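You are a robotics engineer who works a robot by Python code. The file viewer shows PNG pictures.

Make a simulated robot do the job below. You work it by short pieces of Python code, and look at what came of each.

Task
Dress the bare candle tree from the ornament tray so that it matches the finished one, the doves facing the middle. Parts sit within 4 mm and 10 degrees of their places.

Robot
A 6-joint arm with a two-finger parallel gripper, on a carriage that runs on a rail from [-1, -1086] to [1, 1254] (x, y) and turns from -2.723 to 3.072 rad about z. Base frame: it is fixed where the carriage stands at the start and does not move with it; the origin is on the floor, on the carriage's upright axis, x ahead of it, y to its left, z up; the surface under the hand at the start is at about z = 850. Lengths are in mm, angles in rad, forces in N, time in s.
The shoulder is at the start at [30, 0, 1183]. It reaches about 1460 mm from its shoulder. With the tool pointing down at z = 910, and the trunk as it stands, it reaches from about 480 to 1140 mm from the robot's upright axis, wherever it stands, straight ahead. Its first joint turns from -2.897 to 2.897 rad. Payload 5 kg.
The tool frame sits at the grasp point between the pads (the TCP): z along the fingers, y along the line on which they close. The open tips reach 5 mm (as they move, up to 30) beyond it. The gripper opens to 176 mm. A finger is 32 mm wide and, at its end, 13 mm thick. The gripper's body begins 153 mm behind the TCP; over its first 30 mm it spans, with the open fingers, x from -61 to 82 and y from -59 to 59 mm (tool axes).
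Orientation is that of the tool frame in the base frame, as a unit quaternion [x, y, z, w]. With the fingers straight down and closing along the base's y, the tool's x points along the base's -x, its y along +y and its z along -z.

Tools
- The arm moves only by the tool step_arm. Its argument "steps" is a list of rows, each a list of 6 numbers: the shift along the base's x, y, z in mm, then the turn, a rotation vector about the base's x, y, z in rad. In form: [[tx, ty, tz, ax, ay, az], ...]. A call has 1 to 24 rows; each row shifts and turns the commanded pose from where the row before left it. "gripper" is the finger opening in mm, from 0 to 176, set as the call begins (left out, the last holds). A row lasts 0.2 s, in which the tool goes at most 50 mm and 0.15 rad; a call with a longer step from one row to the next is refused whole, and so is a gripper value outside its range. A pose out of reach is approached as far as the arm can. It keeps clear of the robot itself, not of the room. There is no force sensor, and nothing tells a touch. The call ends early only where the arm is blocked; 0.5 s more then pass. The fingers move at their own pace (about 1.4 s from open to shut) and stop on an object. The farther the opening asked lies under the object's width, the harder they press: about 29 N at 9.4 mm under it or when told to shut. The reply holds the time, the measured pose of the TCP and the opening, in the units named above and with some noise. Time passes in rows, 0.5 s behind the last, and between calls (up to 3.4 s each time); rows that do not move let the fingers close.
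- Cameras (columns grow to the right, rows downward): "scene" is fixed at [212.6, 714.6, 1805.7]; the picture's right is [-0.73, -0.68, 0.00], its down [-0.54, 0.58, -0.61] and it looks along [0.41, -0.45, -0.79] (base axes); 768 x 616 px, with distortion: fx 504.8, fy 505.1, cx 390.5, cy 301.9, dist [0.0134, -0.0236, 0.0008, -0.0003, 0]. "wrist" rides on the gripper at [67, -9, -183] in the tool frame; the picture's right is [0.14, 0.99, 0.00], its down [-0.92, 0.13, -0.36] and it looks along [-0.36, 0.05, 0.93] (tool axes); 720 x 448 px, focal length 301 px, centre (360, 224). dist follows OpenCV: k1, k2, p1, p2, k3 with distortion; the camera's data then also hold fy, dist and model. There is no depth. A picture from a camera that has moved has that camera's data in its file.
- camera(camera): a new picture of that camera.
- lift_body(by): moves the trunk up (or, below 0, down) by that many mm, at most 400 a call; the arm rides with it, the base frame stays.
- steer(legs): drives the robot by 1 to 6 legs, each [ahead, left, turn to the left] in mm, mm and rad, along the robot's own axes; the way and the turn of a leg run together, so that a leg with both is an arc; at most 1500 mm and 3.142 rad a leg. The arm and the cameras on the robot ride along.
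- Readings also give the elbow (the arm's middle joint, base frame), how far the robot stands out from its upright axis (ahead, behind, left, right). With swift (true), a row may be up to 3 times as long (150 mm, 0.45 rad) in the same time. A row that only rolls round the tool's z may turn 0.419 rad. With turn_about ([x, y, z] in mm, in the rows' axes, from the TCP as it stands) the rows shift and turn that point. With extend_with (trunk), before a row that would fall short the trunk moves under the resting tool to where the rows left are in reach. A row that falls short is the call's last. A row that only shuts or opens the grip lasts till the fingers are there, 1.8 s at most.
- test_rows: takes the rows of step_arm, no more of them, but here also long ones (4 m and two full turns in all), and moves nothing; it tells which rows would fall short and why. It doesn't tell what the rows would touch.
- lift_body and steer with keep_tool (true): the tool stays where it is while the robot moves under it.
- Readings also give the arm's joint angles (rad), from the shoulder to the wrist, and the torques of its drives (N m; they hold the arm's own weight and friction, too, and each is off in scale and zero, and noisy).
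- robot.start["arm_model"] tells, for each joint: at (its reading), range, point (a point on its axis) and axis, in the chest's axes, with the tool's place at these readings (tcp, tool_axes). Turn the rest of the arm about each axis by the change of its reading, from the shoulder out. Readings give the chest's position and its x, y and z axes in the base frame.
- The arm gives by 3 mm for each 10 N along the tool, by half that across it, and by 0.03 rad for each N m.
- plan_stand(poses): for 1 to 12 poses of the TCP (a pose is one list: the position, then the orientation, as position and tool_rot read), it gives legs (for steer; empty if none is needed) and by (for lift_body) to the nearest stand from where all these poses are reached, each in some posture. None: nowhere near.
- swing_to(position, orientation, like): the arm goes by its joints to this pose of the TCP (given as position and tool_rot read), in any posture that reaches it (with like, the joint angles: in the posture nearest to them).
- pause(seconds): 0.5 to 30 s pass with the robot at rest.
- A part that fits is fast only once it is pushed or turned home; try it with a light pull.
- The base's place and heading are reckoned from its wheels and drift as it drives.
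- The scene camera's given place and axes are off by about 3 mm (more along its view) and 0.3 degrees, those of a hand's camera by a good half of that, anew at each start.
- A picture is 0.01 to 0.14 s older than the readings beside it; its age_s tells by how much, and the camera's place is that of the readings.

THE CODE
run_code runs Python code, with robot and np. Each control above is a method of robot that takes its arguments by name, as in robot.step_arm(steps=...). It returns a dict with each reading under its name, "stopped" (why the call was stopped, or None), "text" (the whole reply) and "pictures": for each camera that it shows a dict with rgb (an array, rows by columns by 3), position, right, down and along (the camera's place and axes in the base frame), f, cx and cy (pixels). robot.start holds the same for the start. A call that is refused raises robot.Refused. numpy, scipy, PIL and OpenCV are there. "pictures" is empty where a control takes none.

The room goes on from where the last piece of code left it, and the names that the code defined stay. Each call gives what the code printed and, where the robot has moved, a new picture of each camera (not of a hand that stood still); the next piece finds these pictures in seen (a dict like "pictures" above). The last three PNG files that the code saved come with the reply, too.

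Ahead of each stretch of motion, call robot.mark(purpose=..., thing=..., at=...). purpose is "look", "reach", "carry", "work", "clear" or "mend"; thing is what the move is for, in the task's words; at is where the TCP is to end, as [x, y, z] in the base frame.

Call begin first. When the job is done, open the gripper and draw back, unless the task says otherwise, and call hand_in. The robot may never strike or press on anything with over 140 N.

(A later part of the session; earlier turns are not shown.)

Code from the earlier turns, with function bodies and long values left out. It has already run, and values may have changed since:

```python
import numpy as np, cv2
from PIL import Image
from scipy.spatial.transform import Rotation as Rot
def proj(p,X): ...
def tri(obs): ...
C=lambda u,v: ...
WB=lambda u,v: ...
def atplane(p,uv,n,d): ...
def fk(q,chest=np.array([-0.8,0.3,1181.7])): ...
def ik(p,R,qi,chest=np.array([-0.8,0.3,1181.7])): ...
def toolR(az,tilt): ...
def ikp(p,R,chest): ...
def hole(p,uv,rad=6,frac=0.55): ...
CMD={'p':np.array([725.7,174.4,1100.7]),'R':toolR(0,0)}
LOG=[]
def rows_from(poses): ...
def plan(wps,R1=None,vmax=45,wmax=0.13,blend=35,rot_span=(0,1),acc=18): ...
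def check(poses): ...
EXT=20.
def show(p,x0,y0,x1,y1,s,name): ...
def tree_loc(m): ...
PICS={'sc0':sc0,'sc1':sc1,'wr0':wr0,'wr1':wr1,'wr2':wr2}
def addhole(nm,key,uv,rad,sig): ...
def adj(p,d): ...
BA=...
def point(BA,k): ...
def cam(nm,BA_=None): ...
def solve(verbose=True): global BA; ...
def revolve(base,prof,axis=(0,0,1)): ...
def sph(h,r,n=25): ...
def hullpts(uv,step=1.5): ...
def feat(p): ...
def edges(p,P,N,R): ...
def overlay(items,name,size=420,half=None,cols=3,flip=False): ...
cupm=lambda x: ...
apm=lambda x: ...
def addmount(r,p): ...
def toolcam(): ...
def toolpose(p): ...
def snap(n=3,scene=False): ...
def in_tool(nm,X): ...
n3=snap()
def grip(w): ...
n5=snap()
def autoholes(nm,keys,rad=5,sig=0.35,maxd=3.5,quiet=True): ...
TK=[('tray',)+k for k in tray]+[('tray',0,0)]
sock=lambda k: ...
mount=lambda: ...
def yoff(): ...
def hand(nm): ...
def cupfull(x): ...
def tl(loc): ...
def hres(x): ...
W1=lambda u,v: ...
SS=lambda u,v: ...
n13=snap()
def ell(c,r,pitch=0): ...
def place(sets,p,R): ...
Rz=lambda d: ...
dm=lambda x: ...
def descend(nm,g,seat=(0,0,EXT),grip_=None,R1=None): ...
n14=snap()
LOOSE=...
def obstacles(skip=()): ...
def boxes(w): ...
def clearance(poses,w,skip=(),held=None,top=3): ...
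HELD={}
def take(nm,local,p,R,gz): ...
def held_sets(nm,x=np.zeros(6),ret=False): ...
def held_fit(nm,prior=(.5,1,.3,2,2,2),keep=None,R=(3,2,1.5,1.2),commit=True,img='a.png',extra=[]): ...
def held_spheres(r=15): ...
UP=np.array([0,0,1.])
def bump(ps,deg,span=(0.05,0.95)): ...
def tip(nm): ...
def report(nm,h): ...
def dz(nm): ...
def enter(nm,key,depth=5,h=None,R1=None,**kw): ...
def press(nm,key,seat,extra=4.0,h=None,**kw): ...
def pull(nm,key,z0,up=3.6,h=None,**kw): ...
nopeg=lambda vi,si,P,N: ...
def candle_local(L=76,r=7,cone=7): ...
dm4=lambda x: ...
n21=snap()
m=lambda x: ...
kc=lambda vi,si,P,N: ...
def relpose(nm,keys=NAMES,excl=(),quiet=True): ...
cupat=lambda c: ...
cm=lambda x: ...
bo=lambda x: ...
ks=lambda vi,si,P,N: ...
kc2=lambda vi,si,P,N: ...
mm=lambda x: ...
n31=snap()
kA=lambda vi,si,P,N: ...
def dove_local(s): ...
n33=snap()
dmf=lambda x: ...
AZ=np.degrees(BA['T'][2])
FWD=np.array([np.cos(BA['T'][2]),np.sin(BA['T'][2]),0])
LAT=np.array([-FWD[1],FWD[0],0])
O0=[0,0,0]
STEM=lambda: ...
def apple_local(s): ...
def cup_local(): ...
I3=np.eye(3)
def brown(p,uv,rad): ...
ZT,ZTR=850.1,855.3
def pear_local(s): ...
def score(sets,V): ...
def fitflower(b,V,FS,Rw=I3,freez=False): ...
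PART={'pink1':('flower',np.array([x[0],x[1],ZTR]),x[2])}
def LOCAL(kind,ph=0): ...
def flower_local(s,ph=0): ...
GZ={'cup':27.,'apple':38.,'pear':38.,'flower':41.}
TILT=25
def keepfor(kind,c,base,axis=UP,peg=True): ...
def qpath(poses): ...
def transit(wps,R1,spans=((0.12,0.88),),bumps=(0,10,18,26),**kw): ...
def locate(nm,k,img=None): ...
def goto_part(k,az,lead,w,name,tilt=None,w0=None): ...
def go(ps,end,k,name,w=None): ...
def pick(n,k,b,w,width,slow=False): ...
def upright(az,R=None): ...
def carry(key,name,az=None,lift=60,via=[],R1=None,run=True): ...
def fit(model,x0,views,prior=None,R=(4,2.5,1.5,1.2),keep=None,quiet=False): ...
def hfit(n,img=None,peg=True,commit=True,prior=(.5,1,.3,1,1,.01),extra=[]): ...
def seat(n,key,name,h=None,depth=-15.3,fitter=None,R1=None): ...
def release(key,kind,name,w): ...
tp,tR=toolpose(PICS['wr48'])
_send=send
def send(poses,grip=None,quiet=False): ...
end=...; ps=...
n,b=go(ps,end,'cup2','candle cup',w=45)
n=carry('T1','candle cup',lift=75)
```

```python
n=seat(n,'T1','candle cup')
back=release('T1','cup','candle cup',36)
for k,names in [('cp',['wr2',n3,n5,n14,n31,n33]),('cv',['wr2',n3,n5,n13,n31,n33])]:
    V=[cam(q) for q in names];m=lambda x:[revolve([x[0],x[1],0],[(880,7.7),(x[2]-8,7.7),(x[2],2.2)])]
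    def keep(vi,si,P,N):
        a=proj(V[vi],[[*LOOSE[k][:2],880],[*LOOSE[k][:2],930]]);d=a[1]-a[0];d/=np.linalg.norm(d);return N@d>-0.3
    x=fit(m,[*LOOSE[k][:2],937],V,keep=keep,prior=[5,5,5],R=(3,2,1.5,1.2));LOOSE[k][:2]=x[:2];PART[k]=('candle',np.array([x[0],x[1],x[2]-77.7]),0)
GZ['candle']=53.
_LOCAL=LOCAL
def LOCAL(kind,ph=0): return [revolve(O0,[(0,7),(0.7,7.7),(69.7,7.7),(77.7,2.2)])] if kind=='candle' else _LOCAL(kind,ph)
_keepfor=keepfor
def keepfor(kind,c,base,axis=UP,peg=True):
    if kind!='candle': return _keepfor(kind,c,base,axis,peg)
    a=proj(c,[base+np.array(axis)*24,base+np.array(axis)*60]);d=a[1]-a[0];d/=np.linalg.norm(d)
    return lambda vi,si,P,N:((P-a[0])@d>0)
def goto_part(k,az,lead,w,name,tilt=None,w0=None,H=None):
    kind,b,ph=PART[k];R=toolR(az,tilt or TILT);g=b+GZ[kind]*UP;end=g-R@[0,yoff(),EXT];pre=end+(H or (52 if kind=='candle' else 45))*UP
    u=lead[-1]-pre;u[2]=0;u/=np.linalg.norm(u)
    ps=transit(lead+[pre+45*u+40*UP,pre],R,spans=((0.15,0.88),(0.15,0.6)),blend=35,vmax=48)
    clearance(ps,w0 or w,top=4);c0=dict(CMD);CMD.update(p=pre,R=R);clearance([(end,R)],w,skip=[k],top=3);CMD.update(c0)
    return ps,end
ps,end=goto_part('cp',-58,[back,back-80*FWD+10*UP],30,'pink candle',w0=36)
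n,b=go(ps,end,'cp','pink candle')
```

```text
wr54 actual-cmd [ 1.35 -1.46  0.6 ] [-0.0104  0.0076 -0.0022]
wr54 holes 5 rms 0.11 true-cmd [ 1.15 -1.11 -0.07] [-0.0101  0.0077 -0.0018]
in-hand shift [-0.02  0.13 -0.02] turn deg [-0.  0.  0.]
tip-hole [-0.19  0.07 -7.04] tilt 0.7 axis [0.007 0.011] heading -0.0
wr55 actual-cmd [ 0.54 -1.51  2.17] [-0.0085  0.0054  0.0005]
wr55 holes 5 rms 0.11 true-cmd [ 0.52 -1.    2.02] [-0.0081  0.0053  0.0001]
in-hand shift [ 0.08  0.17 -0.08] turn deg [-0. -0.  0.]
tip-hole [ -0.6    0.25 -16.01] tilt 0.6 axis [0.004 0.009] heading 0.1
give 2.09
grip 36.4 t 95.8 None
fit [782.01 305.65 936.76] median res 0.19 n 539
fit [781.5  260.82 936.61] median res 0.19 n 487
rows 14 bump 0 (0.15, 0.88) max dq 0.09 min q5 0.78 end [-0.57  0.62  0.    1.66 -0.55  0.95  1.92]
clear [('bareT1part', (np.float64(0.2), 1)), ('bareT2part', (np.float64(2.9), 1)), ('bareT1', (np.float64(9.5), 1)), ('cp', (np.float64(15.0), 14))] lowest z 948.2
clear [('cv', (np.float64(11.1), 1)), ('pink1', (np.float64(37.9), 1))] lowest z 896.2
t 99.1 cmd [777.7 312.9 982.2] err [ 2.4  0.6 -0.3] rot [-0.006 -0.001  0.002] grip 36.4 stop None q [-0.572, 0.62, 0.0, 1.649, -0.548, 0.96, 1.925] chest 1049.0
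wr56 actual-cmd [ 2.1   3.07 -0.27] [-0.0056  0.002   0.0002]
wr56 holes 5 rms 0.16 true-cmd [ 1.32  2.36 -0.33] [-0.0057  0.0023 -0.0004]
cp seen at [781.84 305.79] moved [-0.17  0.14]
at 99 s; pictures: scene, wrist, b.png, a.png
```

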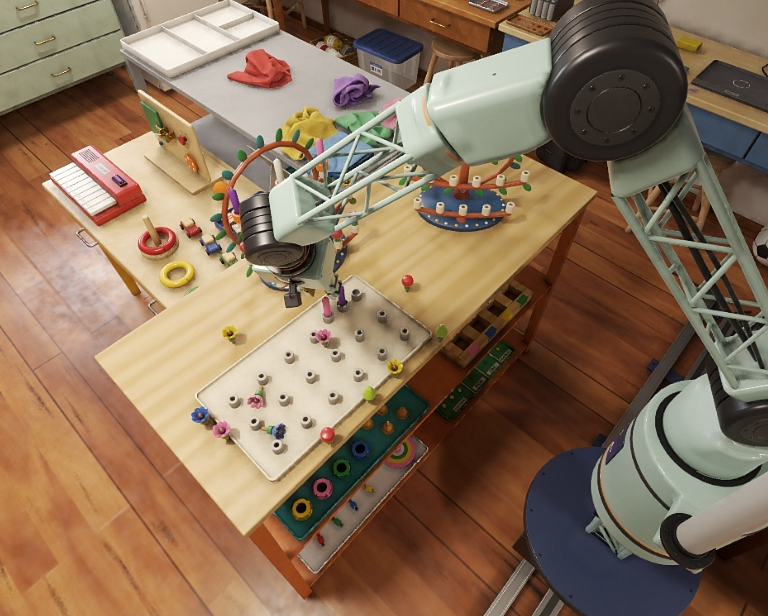

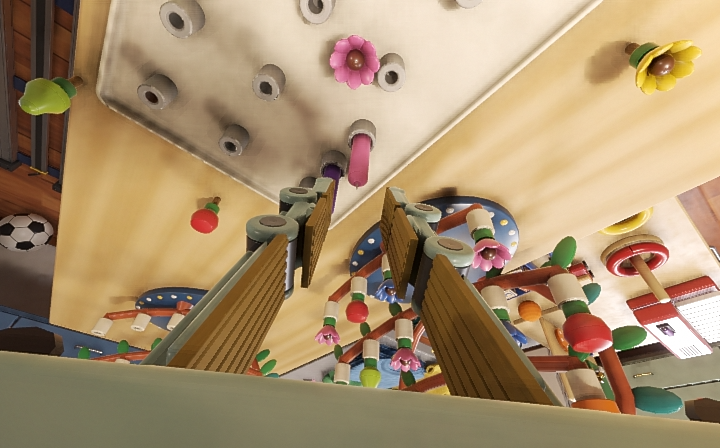

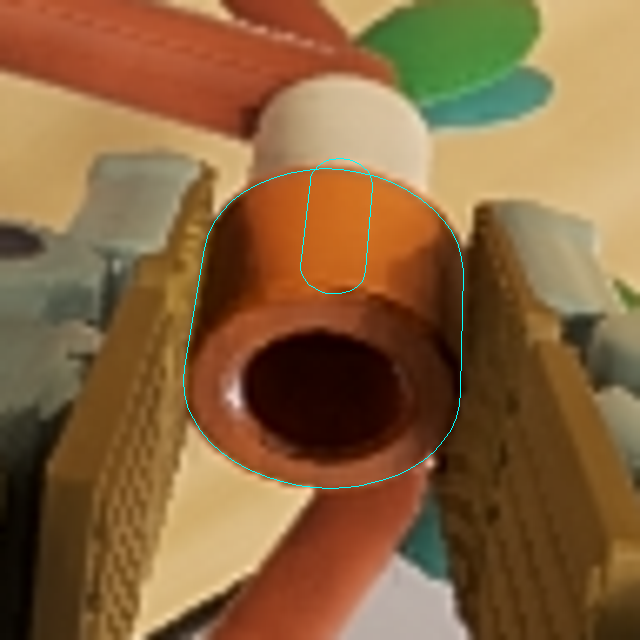

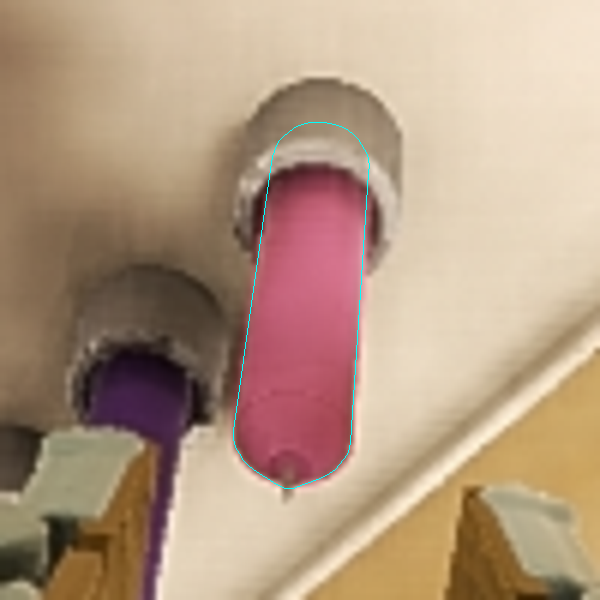

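```python
_hfit=hfit
def hfit(n,img=None,peg=True,commit=True,prior=(.5,1,.3,1,1,.01),extra=[]):
    if HELD['kind']=='candle': prior=(min(prior[0],.4),prior[1],.2,.2,.15,.01)
    return _hfit(n,img,peg,commit,prior,extra)
def held_spheres(r=17):
    L=[(z,7.7) for z in range(8,80,9)] if HELD['kind']=='candle' else [(3,4),(10,4),(20,8),(HELD['gz'],r)]
    return np.array([[*(HELD['p']+HELD['R']@[0,0,z]),rr] for z,rr in L])
def carry(key,name,az=None,lift=60,via=[],R1=None,run=True,dh=0):
    R1=upright(AZ if az is None else az) if R1 is None else R1;pre=point(BA,key)+(13+dh)*UP-R1@HELD['p']
    w=LOG[-1][0]['grip_width']
    ps=transit([CMD['p']+lift*UP]+via+[pre-75*FWD+28*UP,pre],R1,spans=((0.12,0.88),(0.12,0.6),(0.4,0.9)),vmax=48)
    clearance(ps,w,held=held_spheres(17),top=4);c0=dict(CMD);CMD.update(p=pre,R=R1);clearance([(pre-29*UP,R1)],w+12,top=3);CMD.update(c0)
    if not run: return ps
    robot.mark(purpose="carry",thing=name,at=list((pre-29*UP).round(0)))
    r=send(ps);n=snap();relpose(n);hfit(n,'c.png',prior=(.3,.5,.3,1.5,1.5,.01),extra=sock(key));report(n,point(BA,key)+dh*UP);return n
def bore(n,key):
    h=point(BA,key);c=cam(n)
    m=lambda x:[revolve(h+[x[0],x[1],22.2],[(0,8.72)])]+cupat(h+[x[0],x[1],12])
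    x=fit(m,[0,0],[c],prior=[1.5,1.5],R=(2.5,2,1.5,1.2),keep=lambda vi,si,P,N:(N[:,1]<0.55));t,R=tip(n)
    overlay([(c,m(x)+place(HELD['local'],t,R))],'c.png',size=640);return h+[x[0],x[1],22.2]
n=pick(n,'cp',b,30,16)
carry('T5','pink candle',lift=112,dh=23,run=False);
```

```text
wr57 actual-cmd [ 2.5   0.75 -0.31] [-0.0005  0.0092 -0.0003]
wr57 holes 6 rms 0.28 true-cmd [1.87 0.18 0.02] [-0.0004  0.0091 -0.0018]
cp seen at [781.82 305.94] moved [-0.19  0.29]
off [ 2.05  0.82 -0.64]
grip 16.0 t 101.2 None
wr58 actual-cmd [ 2.42  0.68 -0.32] [-0.0004  0.0091 -0.0003]
wr58 holes 6 rms 0.33 true-cmd [1.77 0.12 0.2 ] [-0.0003  0.0091 -0.0017]
in-hand shift [ 0.13 -0.67  0.01] turn deg [-0.3 -0.   0. ]
rows 19 bump 0 (0.12, 0.6) max dq 0.1 min q5 0.69 end [ 0.31  0.26  0.    1.86 -0.39  0.69  0.84]
clear [('bareT5part', (np.float64(7.3), 19)), ('cv', (np.float64(10.0), 1)), ('bareleaves', (np.float64(25.1), 19)), ('bareT5', (np.float64(32.3), 19))] lowest z 899.9
clear [('bareT5part', (np.float64(19.2), 1)), ('bareT4part', (np.float64(22.4), 1)), ('barehoop', (np.float64(23.7), 1))] lowest z 1088.6
at 101 s; pictures: scene, wrist, b.png
```

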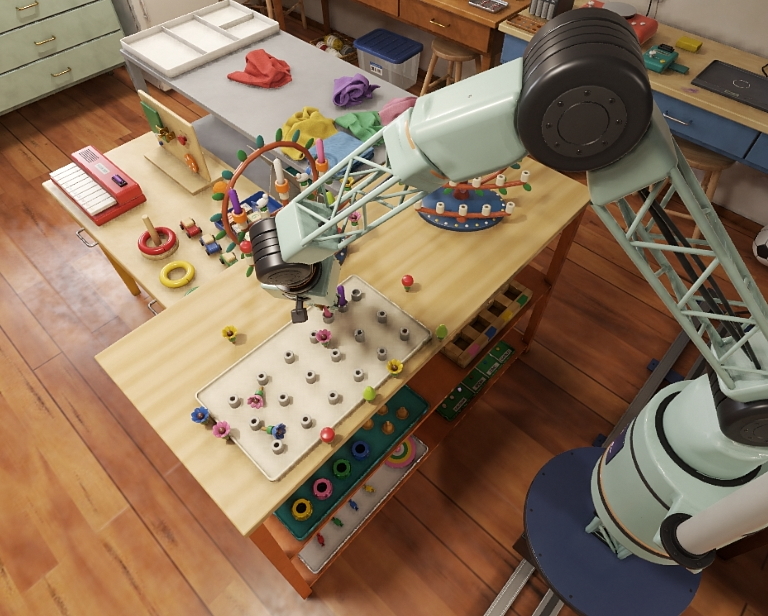

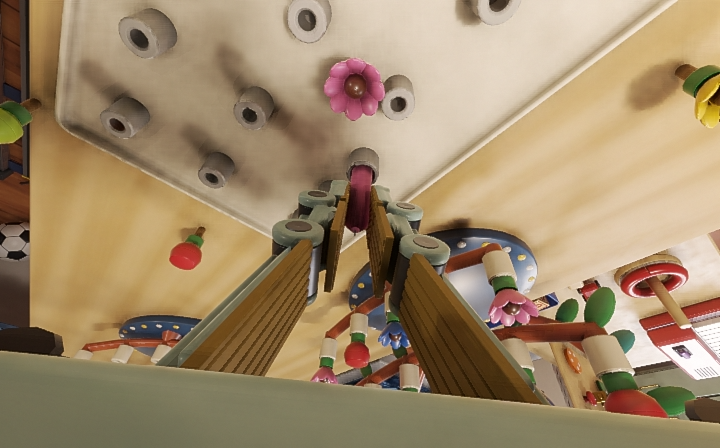

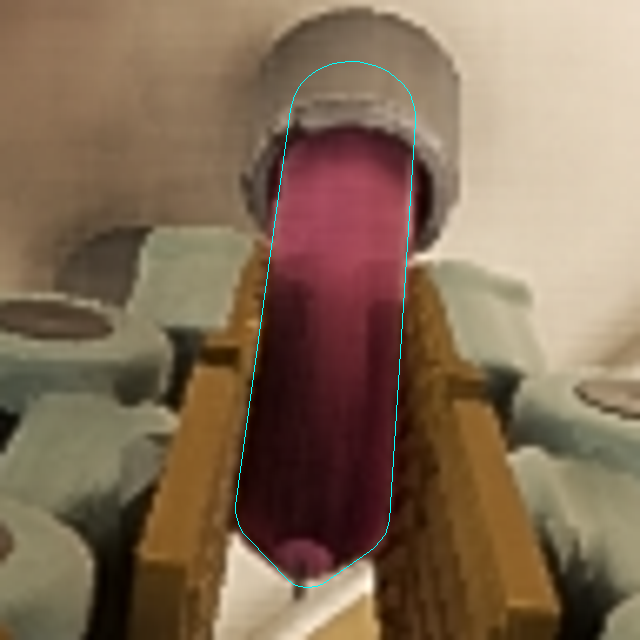

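```python
n=carry('T5','pink candle',lift=112,dh=23)
hc=bore(n,'T5');report(n,hc)
t,R=tip(n);c=cam(n)
xx=fit(lambda x:place(HELD['local'],t+x[0]*FWD+x[1]*LAT,R),[0,0],[c],prior=[2,2],keep=lambda vi,si,P,N:P[:,1]<180,R=(2,1.5,1.2))
```

```text
rows 19 bump 0 (0.12, 0.6) max dq 0.1 min q5 0.69 end [ 0.31  0.26  0.    1.86 -0.39  0.69  0.84]
clear [('bareT5part', (np.float64(7.3), 19)), ('cv', (np.float64(10.0), 1)), ('bareleaves', (np.float64(25.1), 19)), ('bareT5', (np.float64(32.3), 19))] lowest z 899.9
clear [('bareT5part', (np.float64(19.2), 1)), ('bareT4part', (np.float64(22.4), 1)), ('barehoop', (np.float64(23.7), 1))] lowest z 1088.6
t 105.5 cmd [ 721.1 -304.2 1151.9] err [0.7 0.1 0.9] rot [-0.002  0.009 -0.002] grip 16.0 stop None q [0.307, 0.265, 0.0, 1.852, -0.387, 0.707, 0.838] chest 1049.0
wr59 actual-cmd [-0.46  0.07  1.39] [-0.0034  0.0114 -0.0016]
wr59 holes 8 rms 0.12 true-cmd [ 0.34 -0.17  2.36] [-0.0034  0.0108 -0.0009]
in-hand shift [ 0.02 -0.05  0.  ] turn deg [ 0. -0. -0.]
tip-hole [-0.48 -0.45 15.33] tilt 0.7 axis [0.011 0.004] heading 7.0
fit [-0.8   0.37] median res 0.29 n 84
tip-hole [ 0.31 -0.81 16.13] tilt 0.7 axis [0.011 0.004] heading 7.0
fit [0.3  0.18] median res 0.33 n 42
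at 105 s; pictures: scene, wrist, c.png
```

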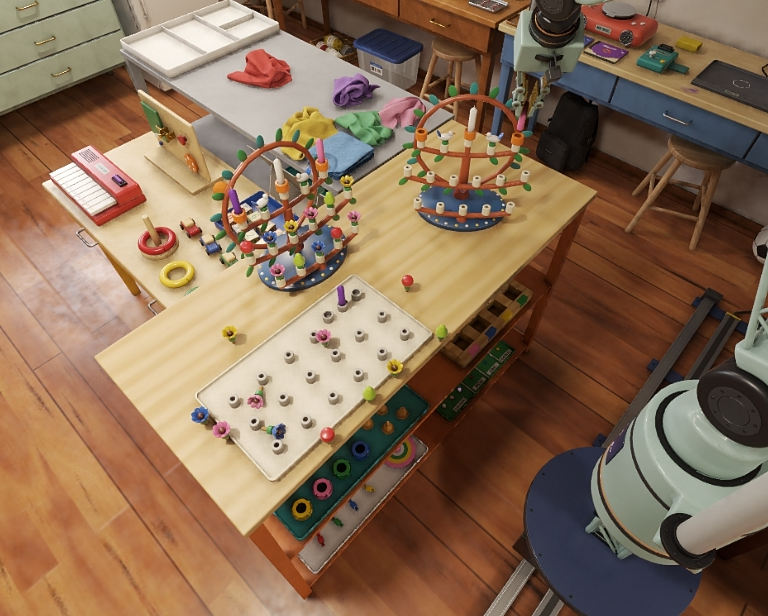

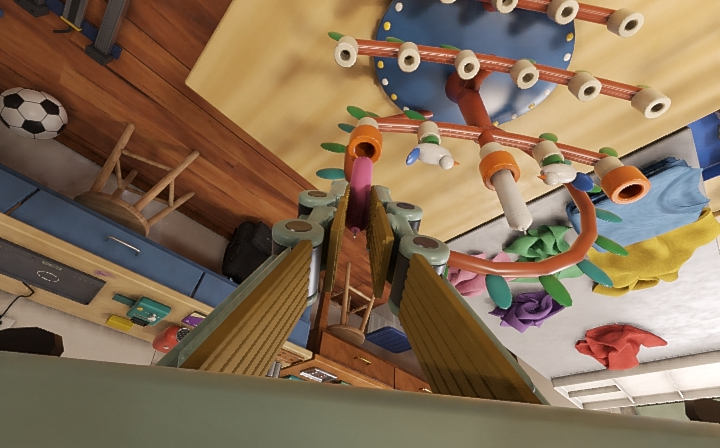

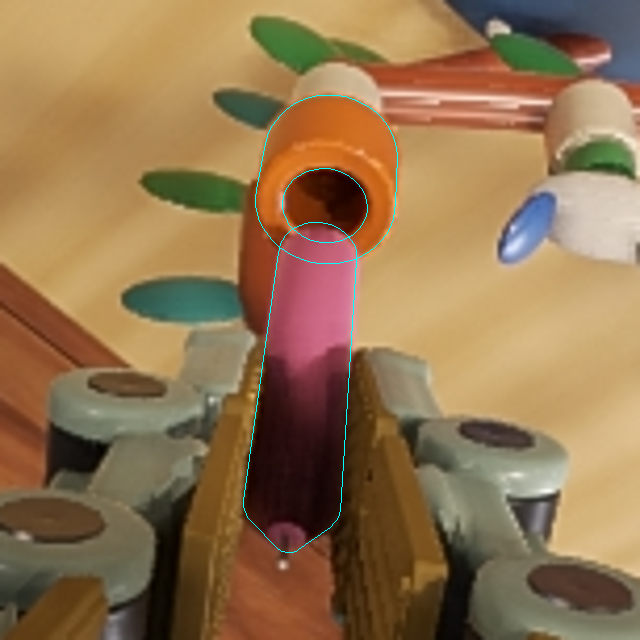

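```python
n=seat(n,'T5','pink candle',h=hc,depth=-16.8)
back=release('T5','candle','pink candle',30);back=CMD['p']-58*CMD['R'][:,2]
ps,end=goto_part('cv',AZ,[back,back-45*FWD+np.array([20,20,0])],30,'purple candle')
n,b=go(ps,end,'cv','purple candle')
```

```text
wr60 actual-cmd [0.61 0.59 1.34] [-0.0039  0.0118 -0.0015]
wr60 holes 8 rms 0.14 true-cmd [1.56 0.03 2.11] [-0.0042  0.0113 -0.0008]
in-hand shift [ 0.01 -0.02  0.  ] turn deg [ 0. -0.  0.]
tip-hole [ 1.19  0.15 -5.75] tilt 0.7 axis [0.011 0.004] heading 7.0
wr61 actual-cmd [0.14 1.45 4.18] [-0.0063  0.0058 -0.0015]
wr61 holes 8 rms 0.15 true-cmd [ 0.25 -0.29  4.7 ] [-0.0071  0.0057 -0.0014]
in-hand shift [-0.19 -0.03 -0.02] turn deg [0. 0. 0.]
tip-hole [ -0.33  -0.46 -16.97] tilt 0.5 axis [0.006 0.007] heading 7.0
give 2.59
grip 29.6 t 108.1 None
rows 16 bump 0 (0.15, 0.88) max dq 0.11 min q5 0.63 end [-0.52  0.56  0.    1.76 -0.6   0.84  1.82]
clear [('bareT5candle', (np.float64(6.2), 2)), ('cv', (np.float64(12.5), 16)), ('bareT5part', (np.float64(17.3), 1)), ('bareT4part', (np.float64(20.2), 1))] lowest z 948.1
clear [] lowest z 896.1
t 111.8 cmd [776.4 267.5 982. ] err [ 2.   1.  -0.4] rot [-0.006  0.005 -0.008] grip 29.6 stop None q [-0.52, 0.569, 0.0, 1.751, -0.593, 0.85, 1.82] chest 1049.0
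wr62 actual-cmd [ 3.79  0.38 -1.14] [-0.0049  0.0048 -0.0053]
wr62 holes 4 rms 0.24 true-cmd [2.79 0.31 0.02] [-0.0051  0.0052 -0.0064]
cv seen at [781.27 260.69] moved [-0.23 -0.13]
at 112 s; pictures: scene, wrist, b.png, a.png
```

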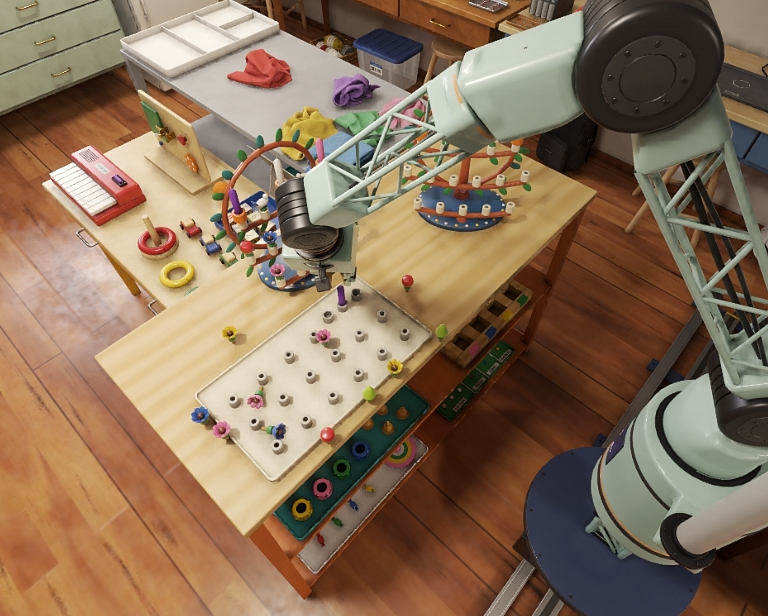

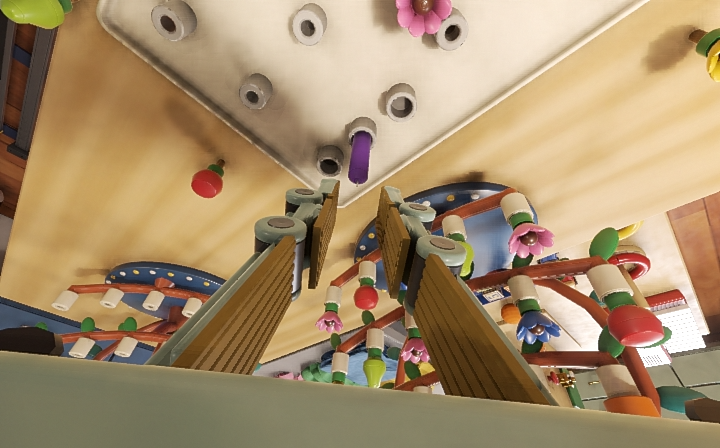

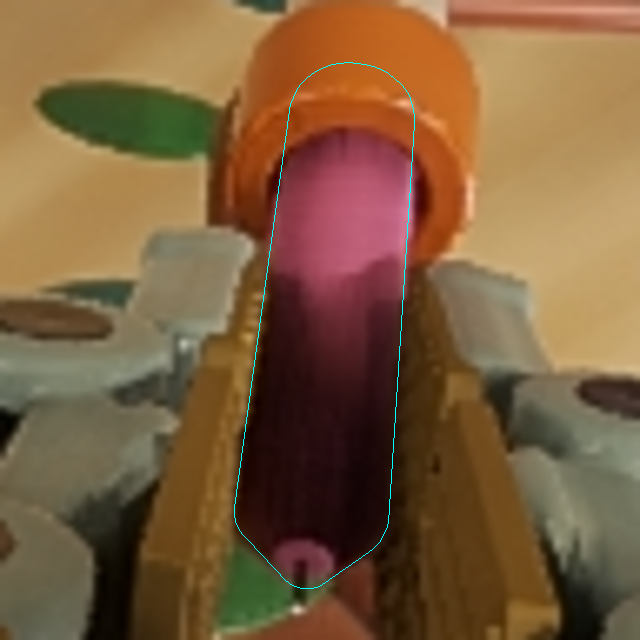

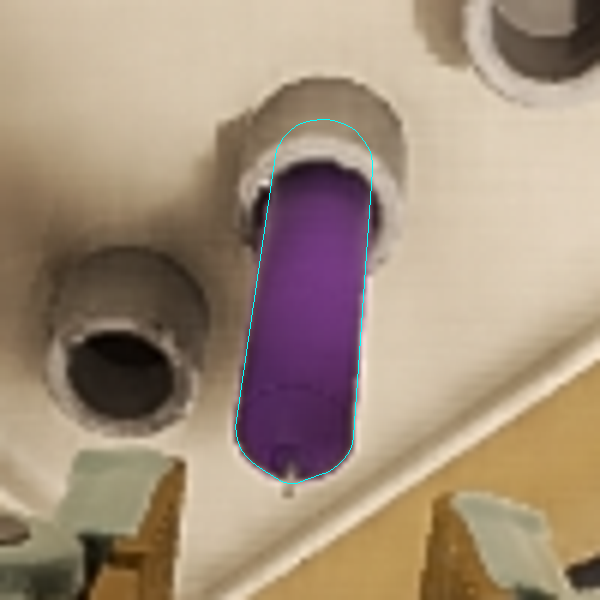

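```python
n=pick(n,'cv',b,30,16)
n=carry('T1','purple candle',lift=75,dh=23)
hc=bore(n,'T1');report(n,hc)
t,R=tip(n);c=cam(n)
xx=fit(lambda x:place(HELD['local'],t+x[0]*FWD+x[1]*LAT,R),[0,0],[c],prior=[2,2],keep=lambda vi,si,P,N:P[:,1]<180,R=(2,1.5,1.2))
```

```text
wr63 actual-cmd [1.34 0.23 1.01] [-0.0003  0.0038 -0.0031]
wr63 holes 4 rms 0.3 true-cmd [ 1.51 -0.59  1.88] [-0.0003  0.0035 -0.0048]
cv seen at [781.25 260.83] moved [-0.25  0.01]
off [0.75 1.54 1.68]
wr64 actual-cmd [ 2.   -0.1   0.63] [-0.0004  0.0058 -0.0048]
wr64 holes 4 rms 0.28 true-cmd [ 2.12 -0.19  1.63] [-0.0004  0.0057 -0.0055]
cv seen at [781.36 260.82] moved [-0.15 -0.  ]
off [ 0.6  -0.61  1.47]
grip 16.3 t 114.4 None
wr65 actual-cmd [ 2.   -0.11  0.74] [-0.0003  0.0057 -0.0049]
wr65 holes 4 rms 0.35 true-cmd [ 2.   -0.23  1.66] [-0.0003  0.0056 -0.0059]
in-hand shift [0.05 0.96 0.  ] turn deg [-0.2 -0.   0. ]
rows 15 bump 0 (0.12, 0.6) max dq 0.08 min q5 0.78 end [ 0.05  0.49  0.    1.5  -0.41  0.91  1.05]
clear [('bareT1part', (np.float64(7.3), 15)), ('bareleaves', (np.float64(27.4), 15)), ('bareT1', (np.float64(32.3), 15)), ('bareT2part', (np.float64(32.8), 15))] lowest z 899.4
clear [('bareT1part', (np.float64(20.9), 1)), ('bareT2part', (np.float64(24.4), 1)), ('barehoop', (np.float64(25.9), 1))] lowest z 1090.0
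t 117.9 cmd [ 906.5 -151.9 1153.1] err [ 3.1 -0.7  0.9] rot [ 0.002 -0.     0.001] grip 16.3 stop None q [0.052, 0.487, 0.0, 1.491, -0.412, 0.915, 1.051] chest 1049.0
wr66 actual-cmd [1.97 1.   0.74] [0.0003 0.0023 0.0005]
wr66 holes 5 rms 0.19 true-cmd [1.75 0.77 1.17] [0.0001 0.0024 0.0001]
in-hand shift [ 0. -0.  0.] turn deg [-0. -0.  0.]
tip-hole [ 1.57  0.78 14.16] tilt 0.1 axis [ 0.002 -0.   ] heading 0.4
fit [-0.63  0.99] median res 0.29 n 83
tip-hole [ 2.2  -0.21 14.96] tilt 0.1 axis [ 0.002 -0.   ] heading 0.4
fit [ 0.04 -0.58] median res 0.27 n 40
at 118 s; pictures: scene, wrist, b.png, c.png
```

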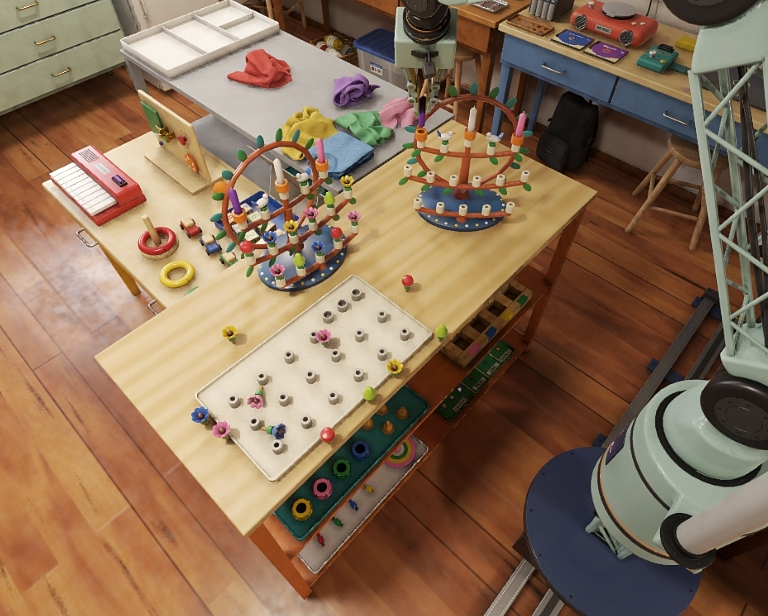

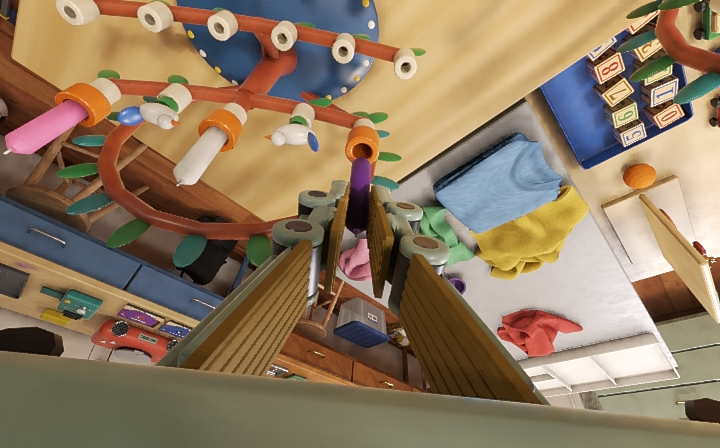

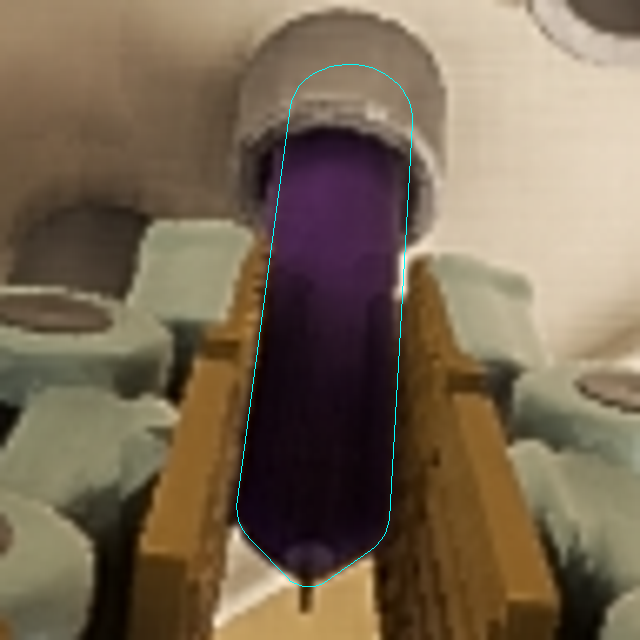

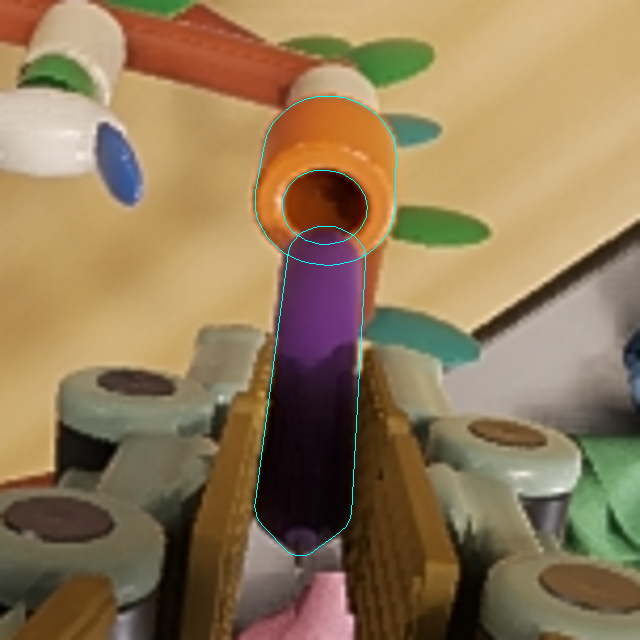

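```python
n=seat(n,'T1','purple candle',h=hc+0.5*LAT,depth=-16.8)
back=release('T1','candle','purple candle',30);back=CMD['p']-58*CMD['R'][:,2]
ps,end=goto_part('yel2',AZ,[back,np.array([800,120,1110.]),np.array([795,400,1030.])],48,'yellow flower',w0=48)
n,b=go(ps,end,'yel2','yellow flower',w=48)
```

```text
wr67 actual-cmd [ 1.38 -0.04 -2.16] [0.0004 0.0028 0.0002]
wr67 holes 6 rms 0.18 true-cmd [ 2.5   0.01 -0.79] [ 0.0002  0.0024 -0.0004]
in-hand shift [ 0. -0.  0.] turn deg [-0. -0. -0.]
tip-hole [ 0.75 -0.75 -7.47] tilt 0.1 axis [ 0.002 -0.   ] heading 0.4
wr68 actual-cmd [ 1.58 -1.06  2.49] [-0.0013  0.0035  0.0024]
wr68 holes 6 rms 0.18 true-cmd [ 1.4  -0.2   1.99] [-0.0002  0.0029  0.0009]
in-hand shift [ 0. -0.  0.] turn deg [-0. -0. -0.]
tip-hole [ -0.75  -0.61 -16.81] tilt 0.2 axis [0.003 0.   ] heading 0.4
give 2.79
grip 29.6 t 120.6 None
rows 19 bump 0 (0.15, 0.88) max dq 0.12 min q5 0.86 end [-0.67  0.9   0.    1.12 -0.48  1.17  1.76]
clear [('bareT1candle', (np.float64(14.7), 1)), ('yel2', (np.float64(21.8), 19)), ('bareT2part', (np.float64(22.2), 1)), ('bareT1part', (np.float64(25.5), 1))] lowest z 920.3
clear [] lowest z 875.3
t 124.9 cmd [887.2 498.8 954.2] err [ 1.1 -0.4  1.3] rot [-0.006  0.006  0.001] grip 47.9 stop None q [-0.668, 0.904, 0.0, 1.101, -0.475, 1.183, 1.751] chest 1049.0
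wr69 actual-cmd [ 0.95 -0.1   1.01] [-0.0074  0.0093  0.0018]
wr69 holes 5 rms 0.18 true-cmd [ 1.31 -0.83  1.34] [-0.0079  0.0091  0.0011]
yel2 seen at [891.83 491.25] moved [-0.52 -0.86]
at 125 s; pictures: scene, wrist, b.png, a.png
```

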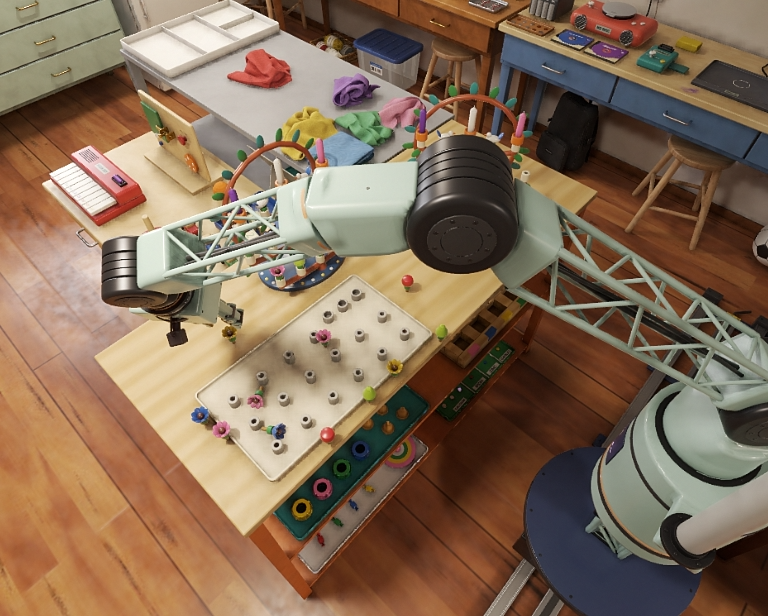

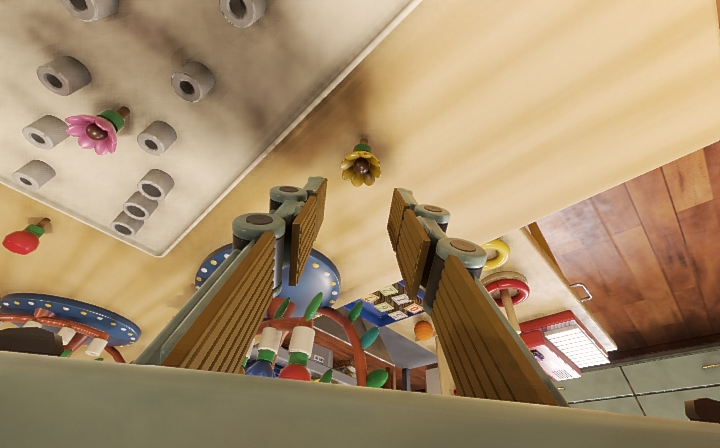

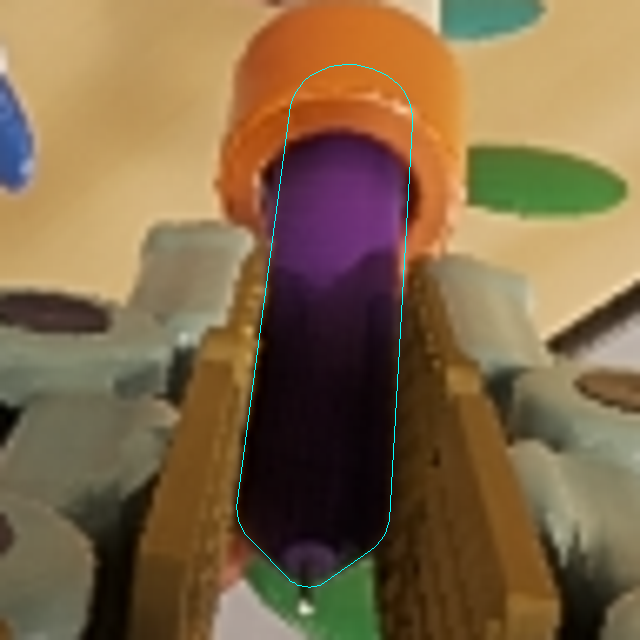

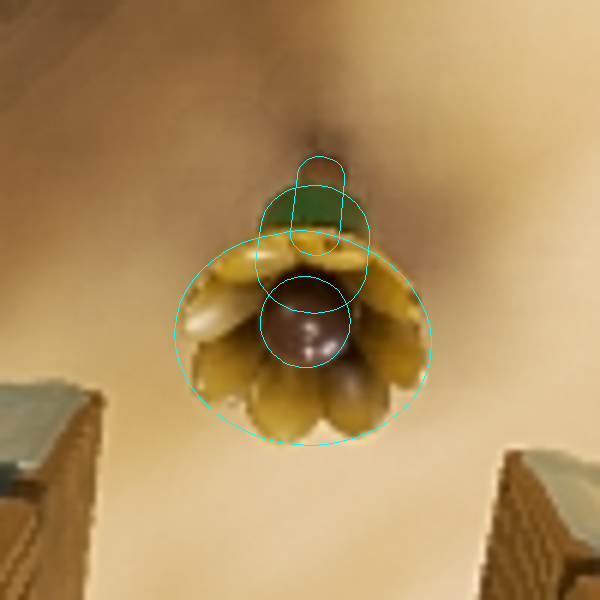

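```python
GZ['flower']=39.
def pick(n,k,b,w,width,slow=False,tol=4):
    kind=PART[k][0];g=b+GZ[kind]*UP;tp,tR=hand(n);d=g-(tp+tR@[0,yoff(),EXT])
    ps=plan([CMD['p']+[d[0],d[1],d[2]*0.35],CMD['p']+d],vmax=25,acc=12,blend=10)
    if slow: ps=[(CMD['p']+[d[0]*.5,d[1]*.5,-1],CMD['R'])]+ps
    send(ps,grip=w,quiet=True);n=snap();relpose(n,TK);b=locate(n,k);off=in_tool(n,b+GZ[kind]*UP)[0]-[0,yoff(),EXT];print('off',off.round(2))
    if abs(off[1])>1.6:
        assert abs(off[1])<4
        send([(CMD['p']+CMD['R'][:,1]*off[1]*0.8,CMD['R'])],quiet=True);n=snap();relpose(n,TK);b=locate(n,k);off=in_tool(n,b+GZ[kind]*UP)[0]-[0,yoff(),EXT];print('off',off.round(2))
    take(n,LOCAL(kind),b,I3,GZ[kind]);HELD['kind']=kind;HELD['n0']=n
    r=grip(max(0,width-15));n=snap();relpose(n,TK);hfit(n,'b.png',prior=(.5,1,.3,2,1.5,.01))
    LOOSE.pop(k)
    assert abs(r['grip_width']-width)<tol,r['grip_width']
    return n
n=pick(n,'yel2',b,48,32,tol=8)
ims=[Image.fromarray(PICS[q]['rgb'].astype(np.uint8)).crop((315,160,405,245)).resize((720,680),Image.BICUBIC) for q in (HELD['n0'],n)]
o=Image.new('RGB',(1440,680));[o.paste(a,(720*i,0)) for i,a in enumerate(ims)];o.save('a.png')
```

```text
wr70 actual-cmd [2.36 0.51 0.97] [-0.0046  0.0071  0.0031]
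wr70 holes 3 rms 0.17 true-cmd [ 1.72 -0.07  1.79] [-0.0052  0.0074  0.0023]
yel2 seen at [892.26 491.66] moved [-0.09 -0.45]
off [-0.09 -0.27  0.54]
grip 32.8 t 126.8 None
wr71 actual-cmd [2.37 0.55 1.04] [-0.0043  0.0071  0.0031]
wr71 holes 3 rms 0.26 true-cmd [1.81 0.24 2.14] [-0.0051  0.0074  0.0022]
in-hand shift [-0.06  0.35  0.01] turn deg [ 0.9  1.2 -0. ]
at 127 s; pictures: scene, wrist, b.png, a.png
```

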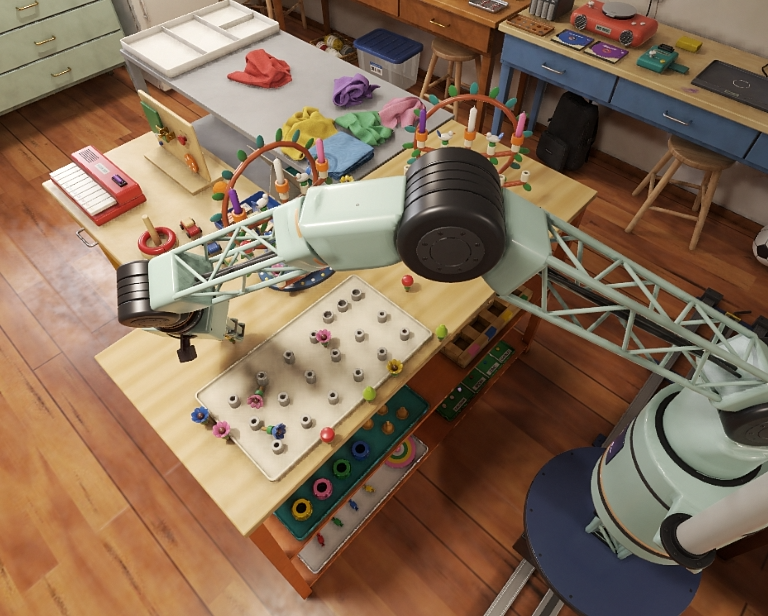

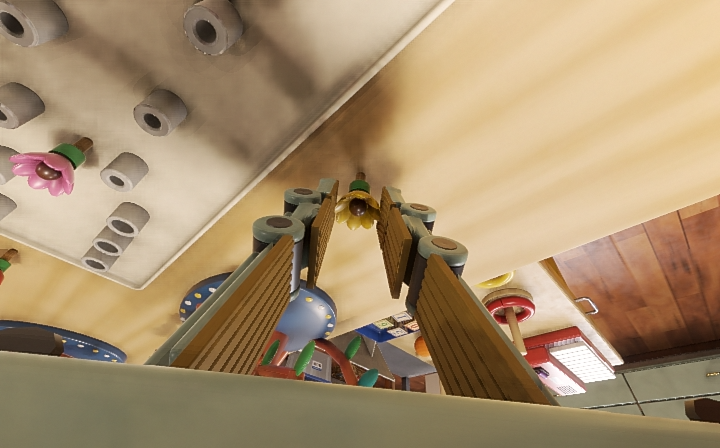

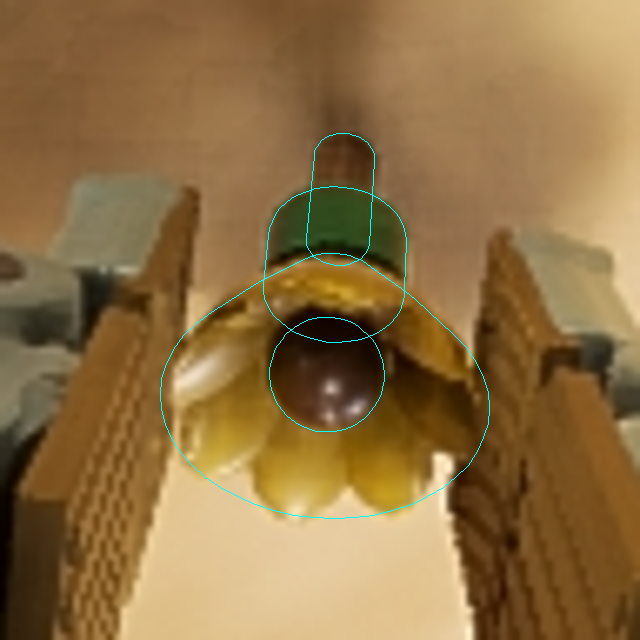

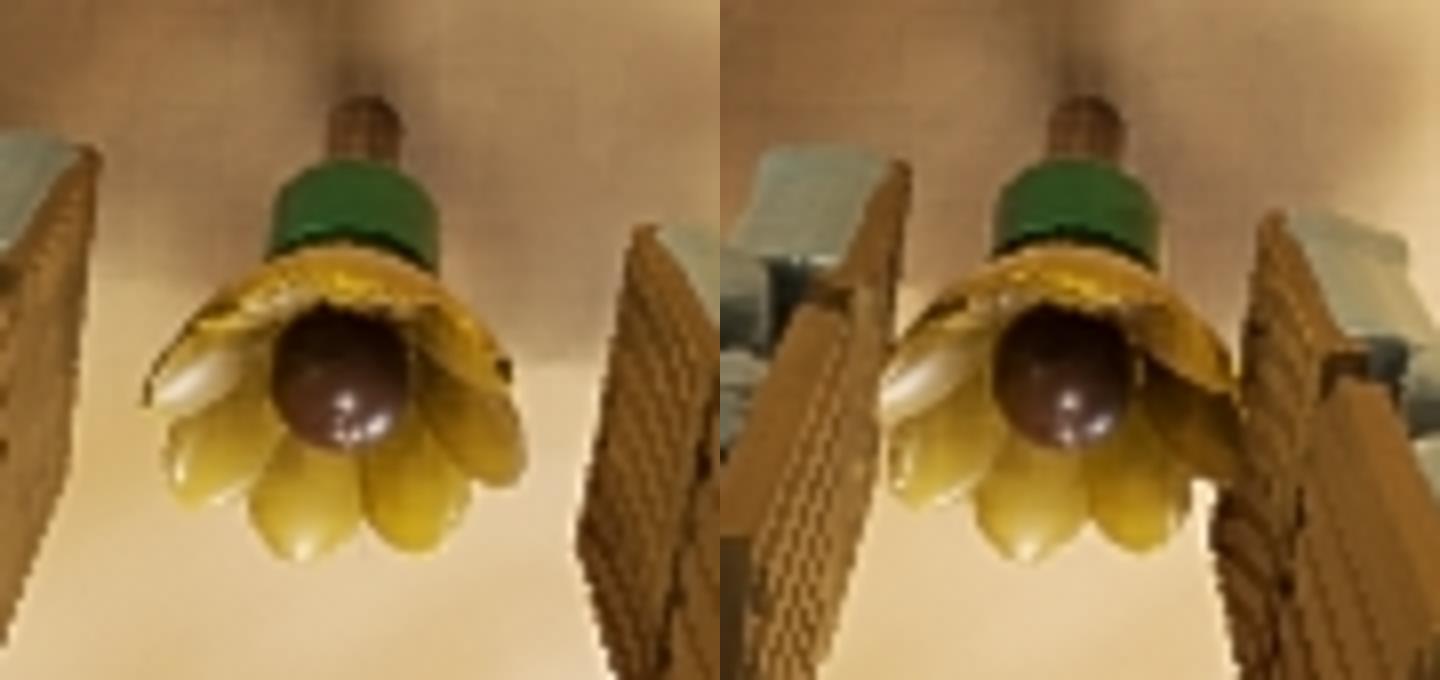

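```python
def rawfit(n,peg=True):
    HELD['p'],HELD['R']=HELD['base'];kind=HELD['kind']
    t,R=tip(n);k0=keepfor(kind,cam(n),t,R[:,2],peg);nl=len(HELD['local'])
    k=lambda vi,si,P,N:k0(vi,si,P,N)&((np.abs(N@[0.99,0.1])<0.8)|(si>=nl-2)|(si==0 and kind=='flower')|(si==1 and kind=='pear'))
    return fit(lambda x:held_sets(n,x),np.zeros(6),[cam(n)],prior=(.7,1.5,.3,3,3,.01),keep=k,R=(3.5,2.5,1.5,1.2),quiet=True)
def hfit(n,img=None,peg=True,commit=True,prior=None,extra=[]):
    cur=(HELD['p'],HELD['R'])
    if HELD.get('biasfor')!=HELD['n0']:
        HELD['base']=cur;HELD['bias']={pg:rawfit(HELD['n0'],pg) for pg in (True,False)};HELD['biasfor']=HELD['n0'];print('bias',HELD['bias'][True].round(2))
    x=rawfit(n,peg)-HELD['bias'][peg]
    print('in-hand since grip: shift',x[:3].round(2),'turn deg',np.degrees(x[3:]/30).round(1))
    if img: overlay([(cam(n),held_sets(n,x)+extra)],img,size=640,half=48)
    new=held_sets(n,x,True);HELD['p'],HELD['R']=new if commit else cur
    d=Rot.from_matrix(new[1]@cur[1].T).as_rotvec()*30
    return np.r_[x[:3],d]
take(HELD['n0'],LOCAL('flower'),[892.26,491.66,ZT],I3,GZ['flower'])
hfit(n,'b.png')
n=carry('M3','yellow flower',lift=70,via=[np.array([795,400,1020.]),np.array([770,100,1050.])])
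```

```text
bias [-0.18  0.03  0.    0.21  0.72 -0.  ]
in-hand since grip: shift [0.04 0.34 0.  ] turn deg [ 0.6 -0.  -0. ]
rows 19 bump 0 (0.4, 0.9) max dq 0.14 min q5 0.6 end [ 0.09  0.43  0.    1.88 -0.57  0.6   1.24]
clear [('bareM3', (np.float64(8.0), 19)), ('bareT2', (np.float64(19.7), 19)), ('bareT3', (np.float64(21.2), 19)), ('bareT2part', (np.float64(26.0), 19))] lowest z 875.5
clear [('bareM2', (np.float64(15.1), 1)), ('bareM3', (np.float64(17.0), 1)), ('bareM4', (np.float64(19.1), 1))] lowest z 974.6
t 131.1 cmd [ 804.9 -169.1 1037.6] err [ 0.6 -2.9  0. ] rot [-0.002  0.003 -0.001] grip 32.8 stop None q [0.091, 0.428, 0.0, 1.873, -0.565, 0.609, 1.234] chest 1049.0
wr72 actual-cmd [-0.28 -0.93  1.61] [-0.0026  0.0078 -0.0003]
wr72 holes 11 rms 0.21 true-cmd [ 0.16 -2.07  1.04] [-0.0027  0.0069 -0.0012]
in-hand since grip: shift [ 0.14  0.09 -0.05] turn deg [-1.  -0.2  0. ]
tip-hole [ 0.34 -1.82 14.04] tilt 1.0 axis [-0.015 -0.01 ] heading 0.2
at 131 s; pictures: scene, wrist, b.png, c.png
```

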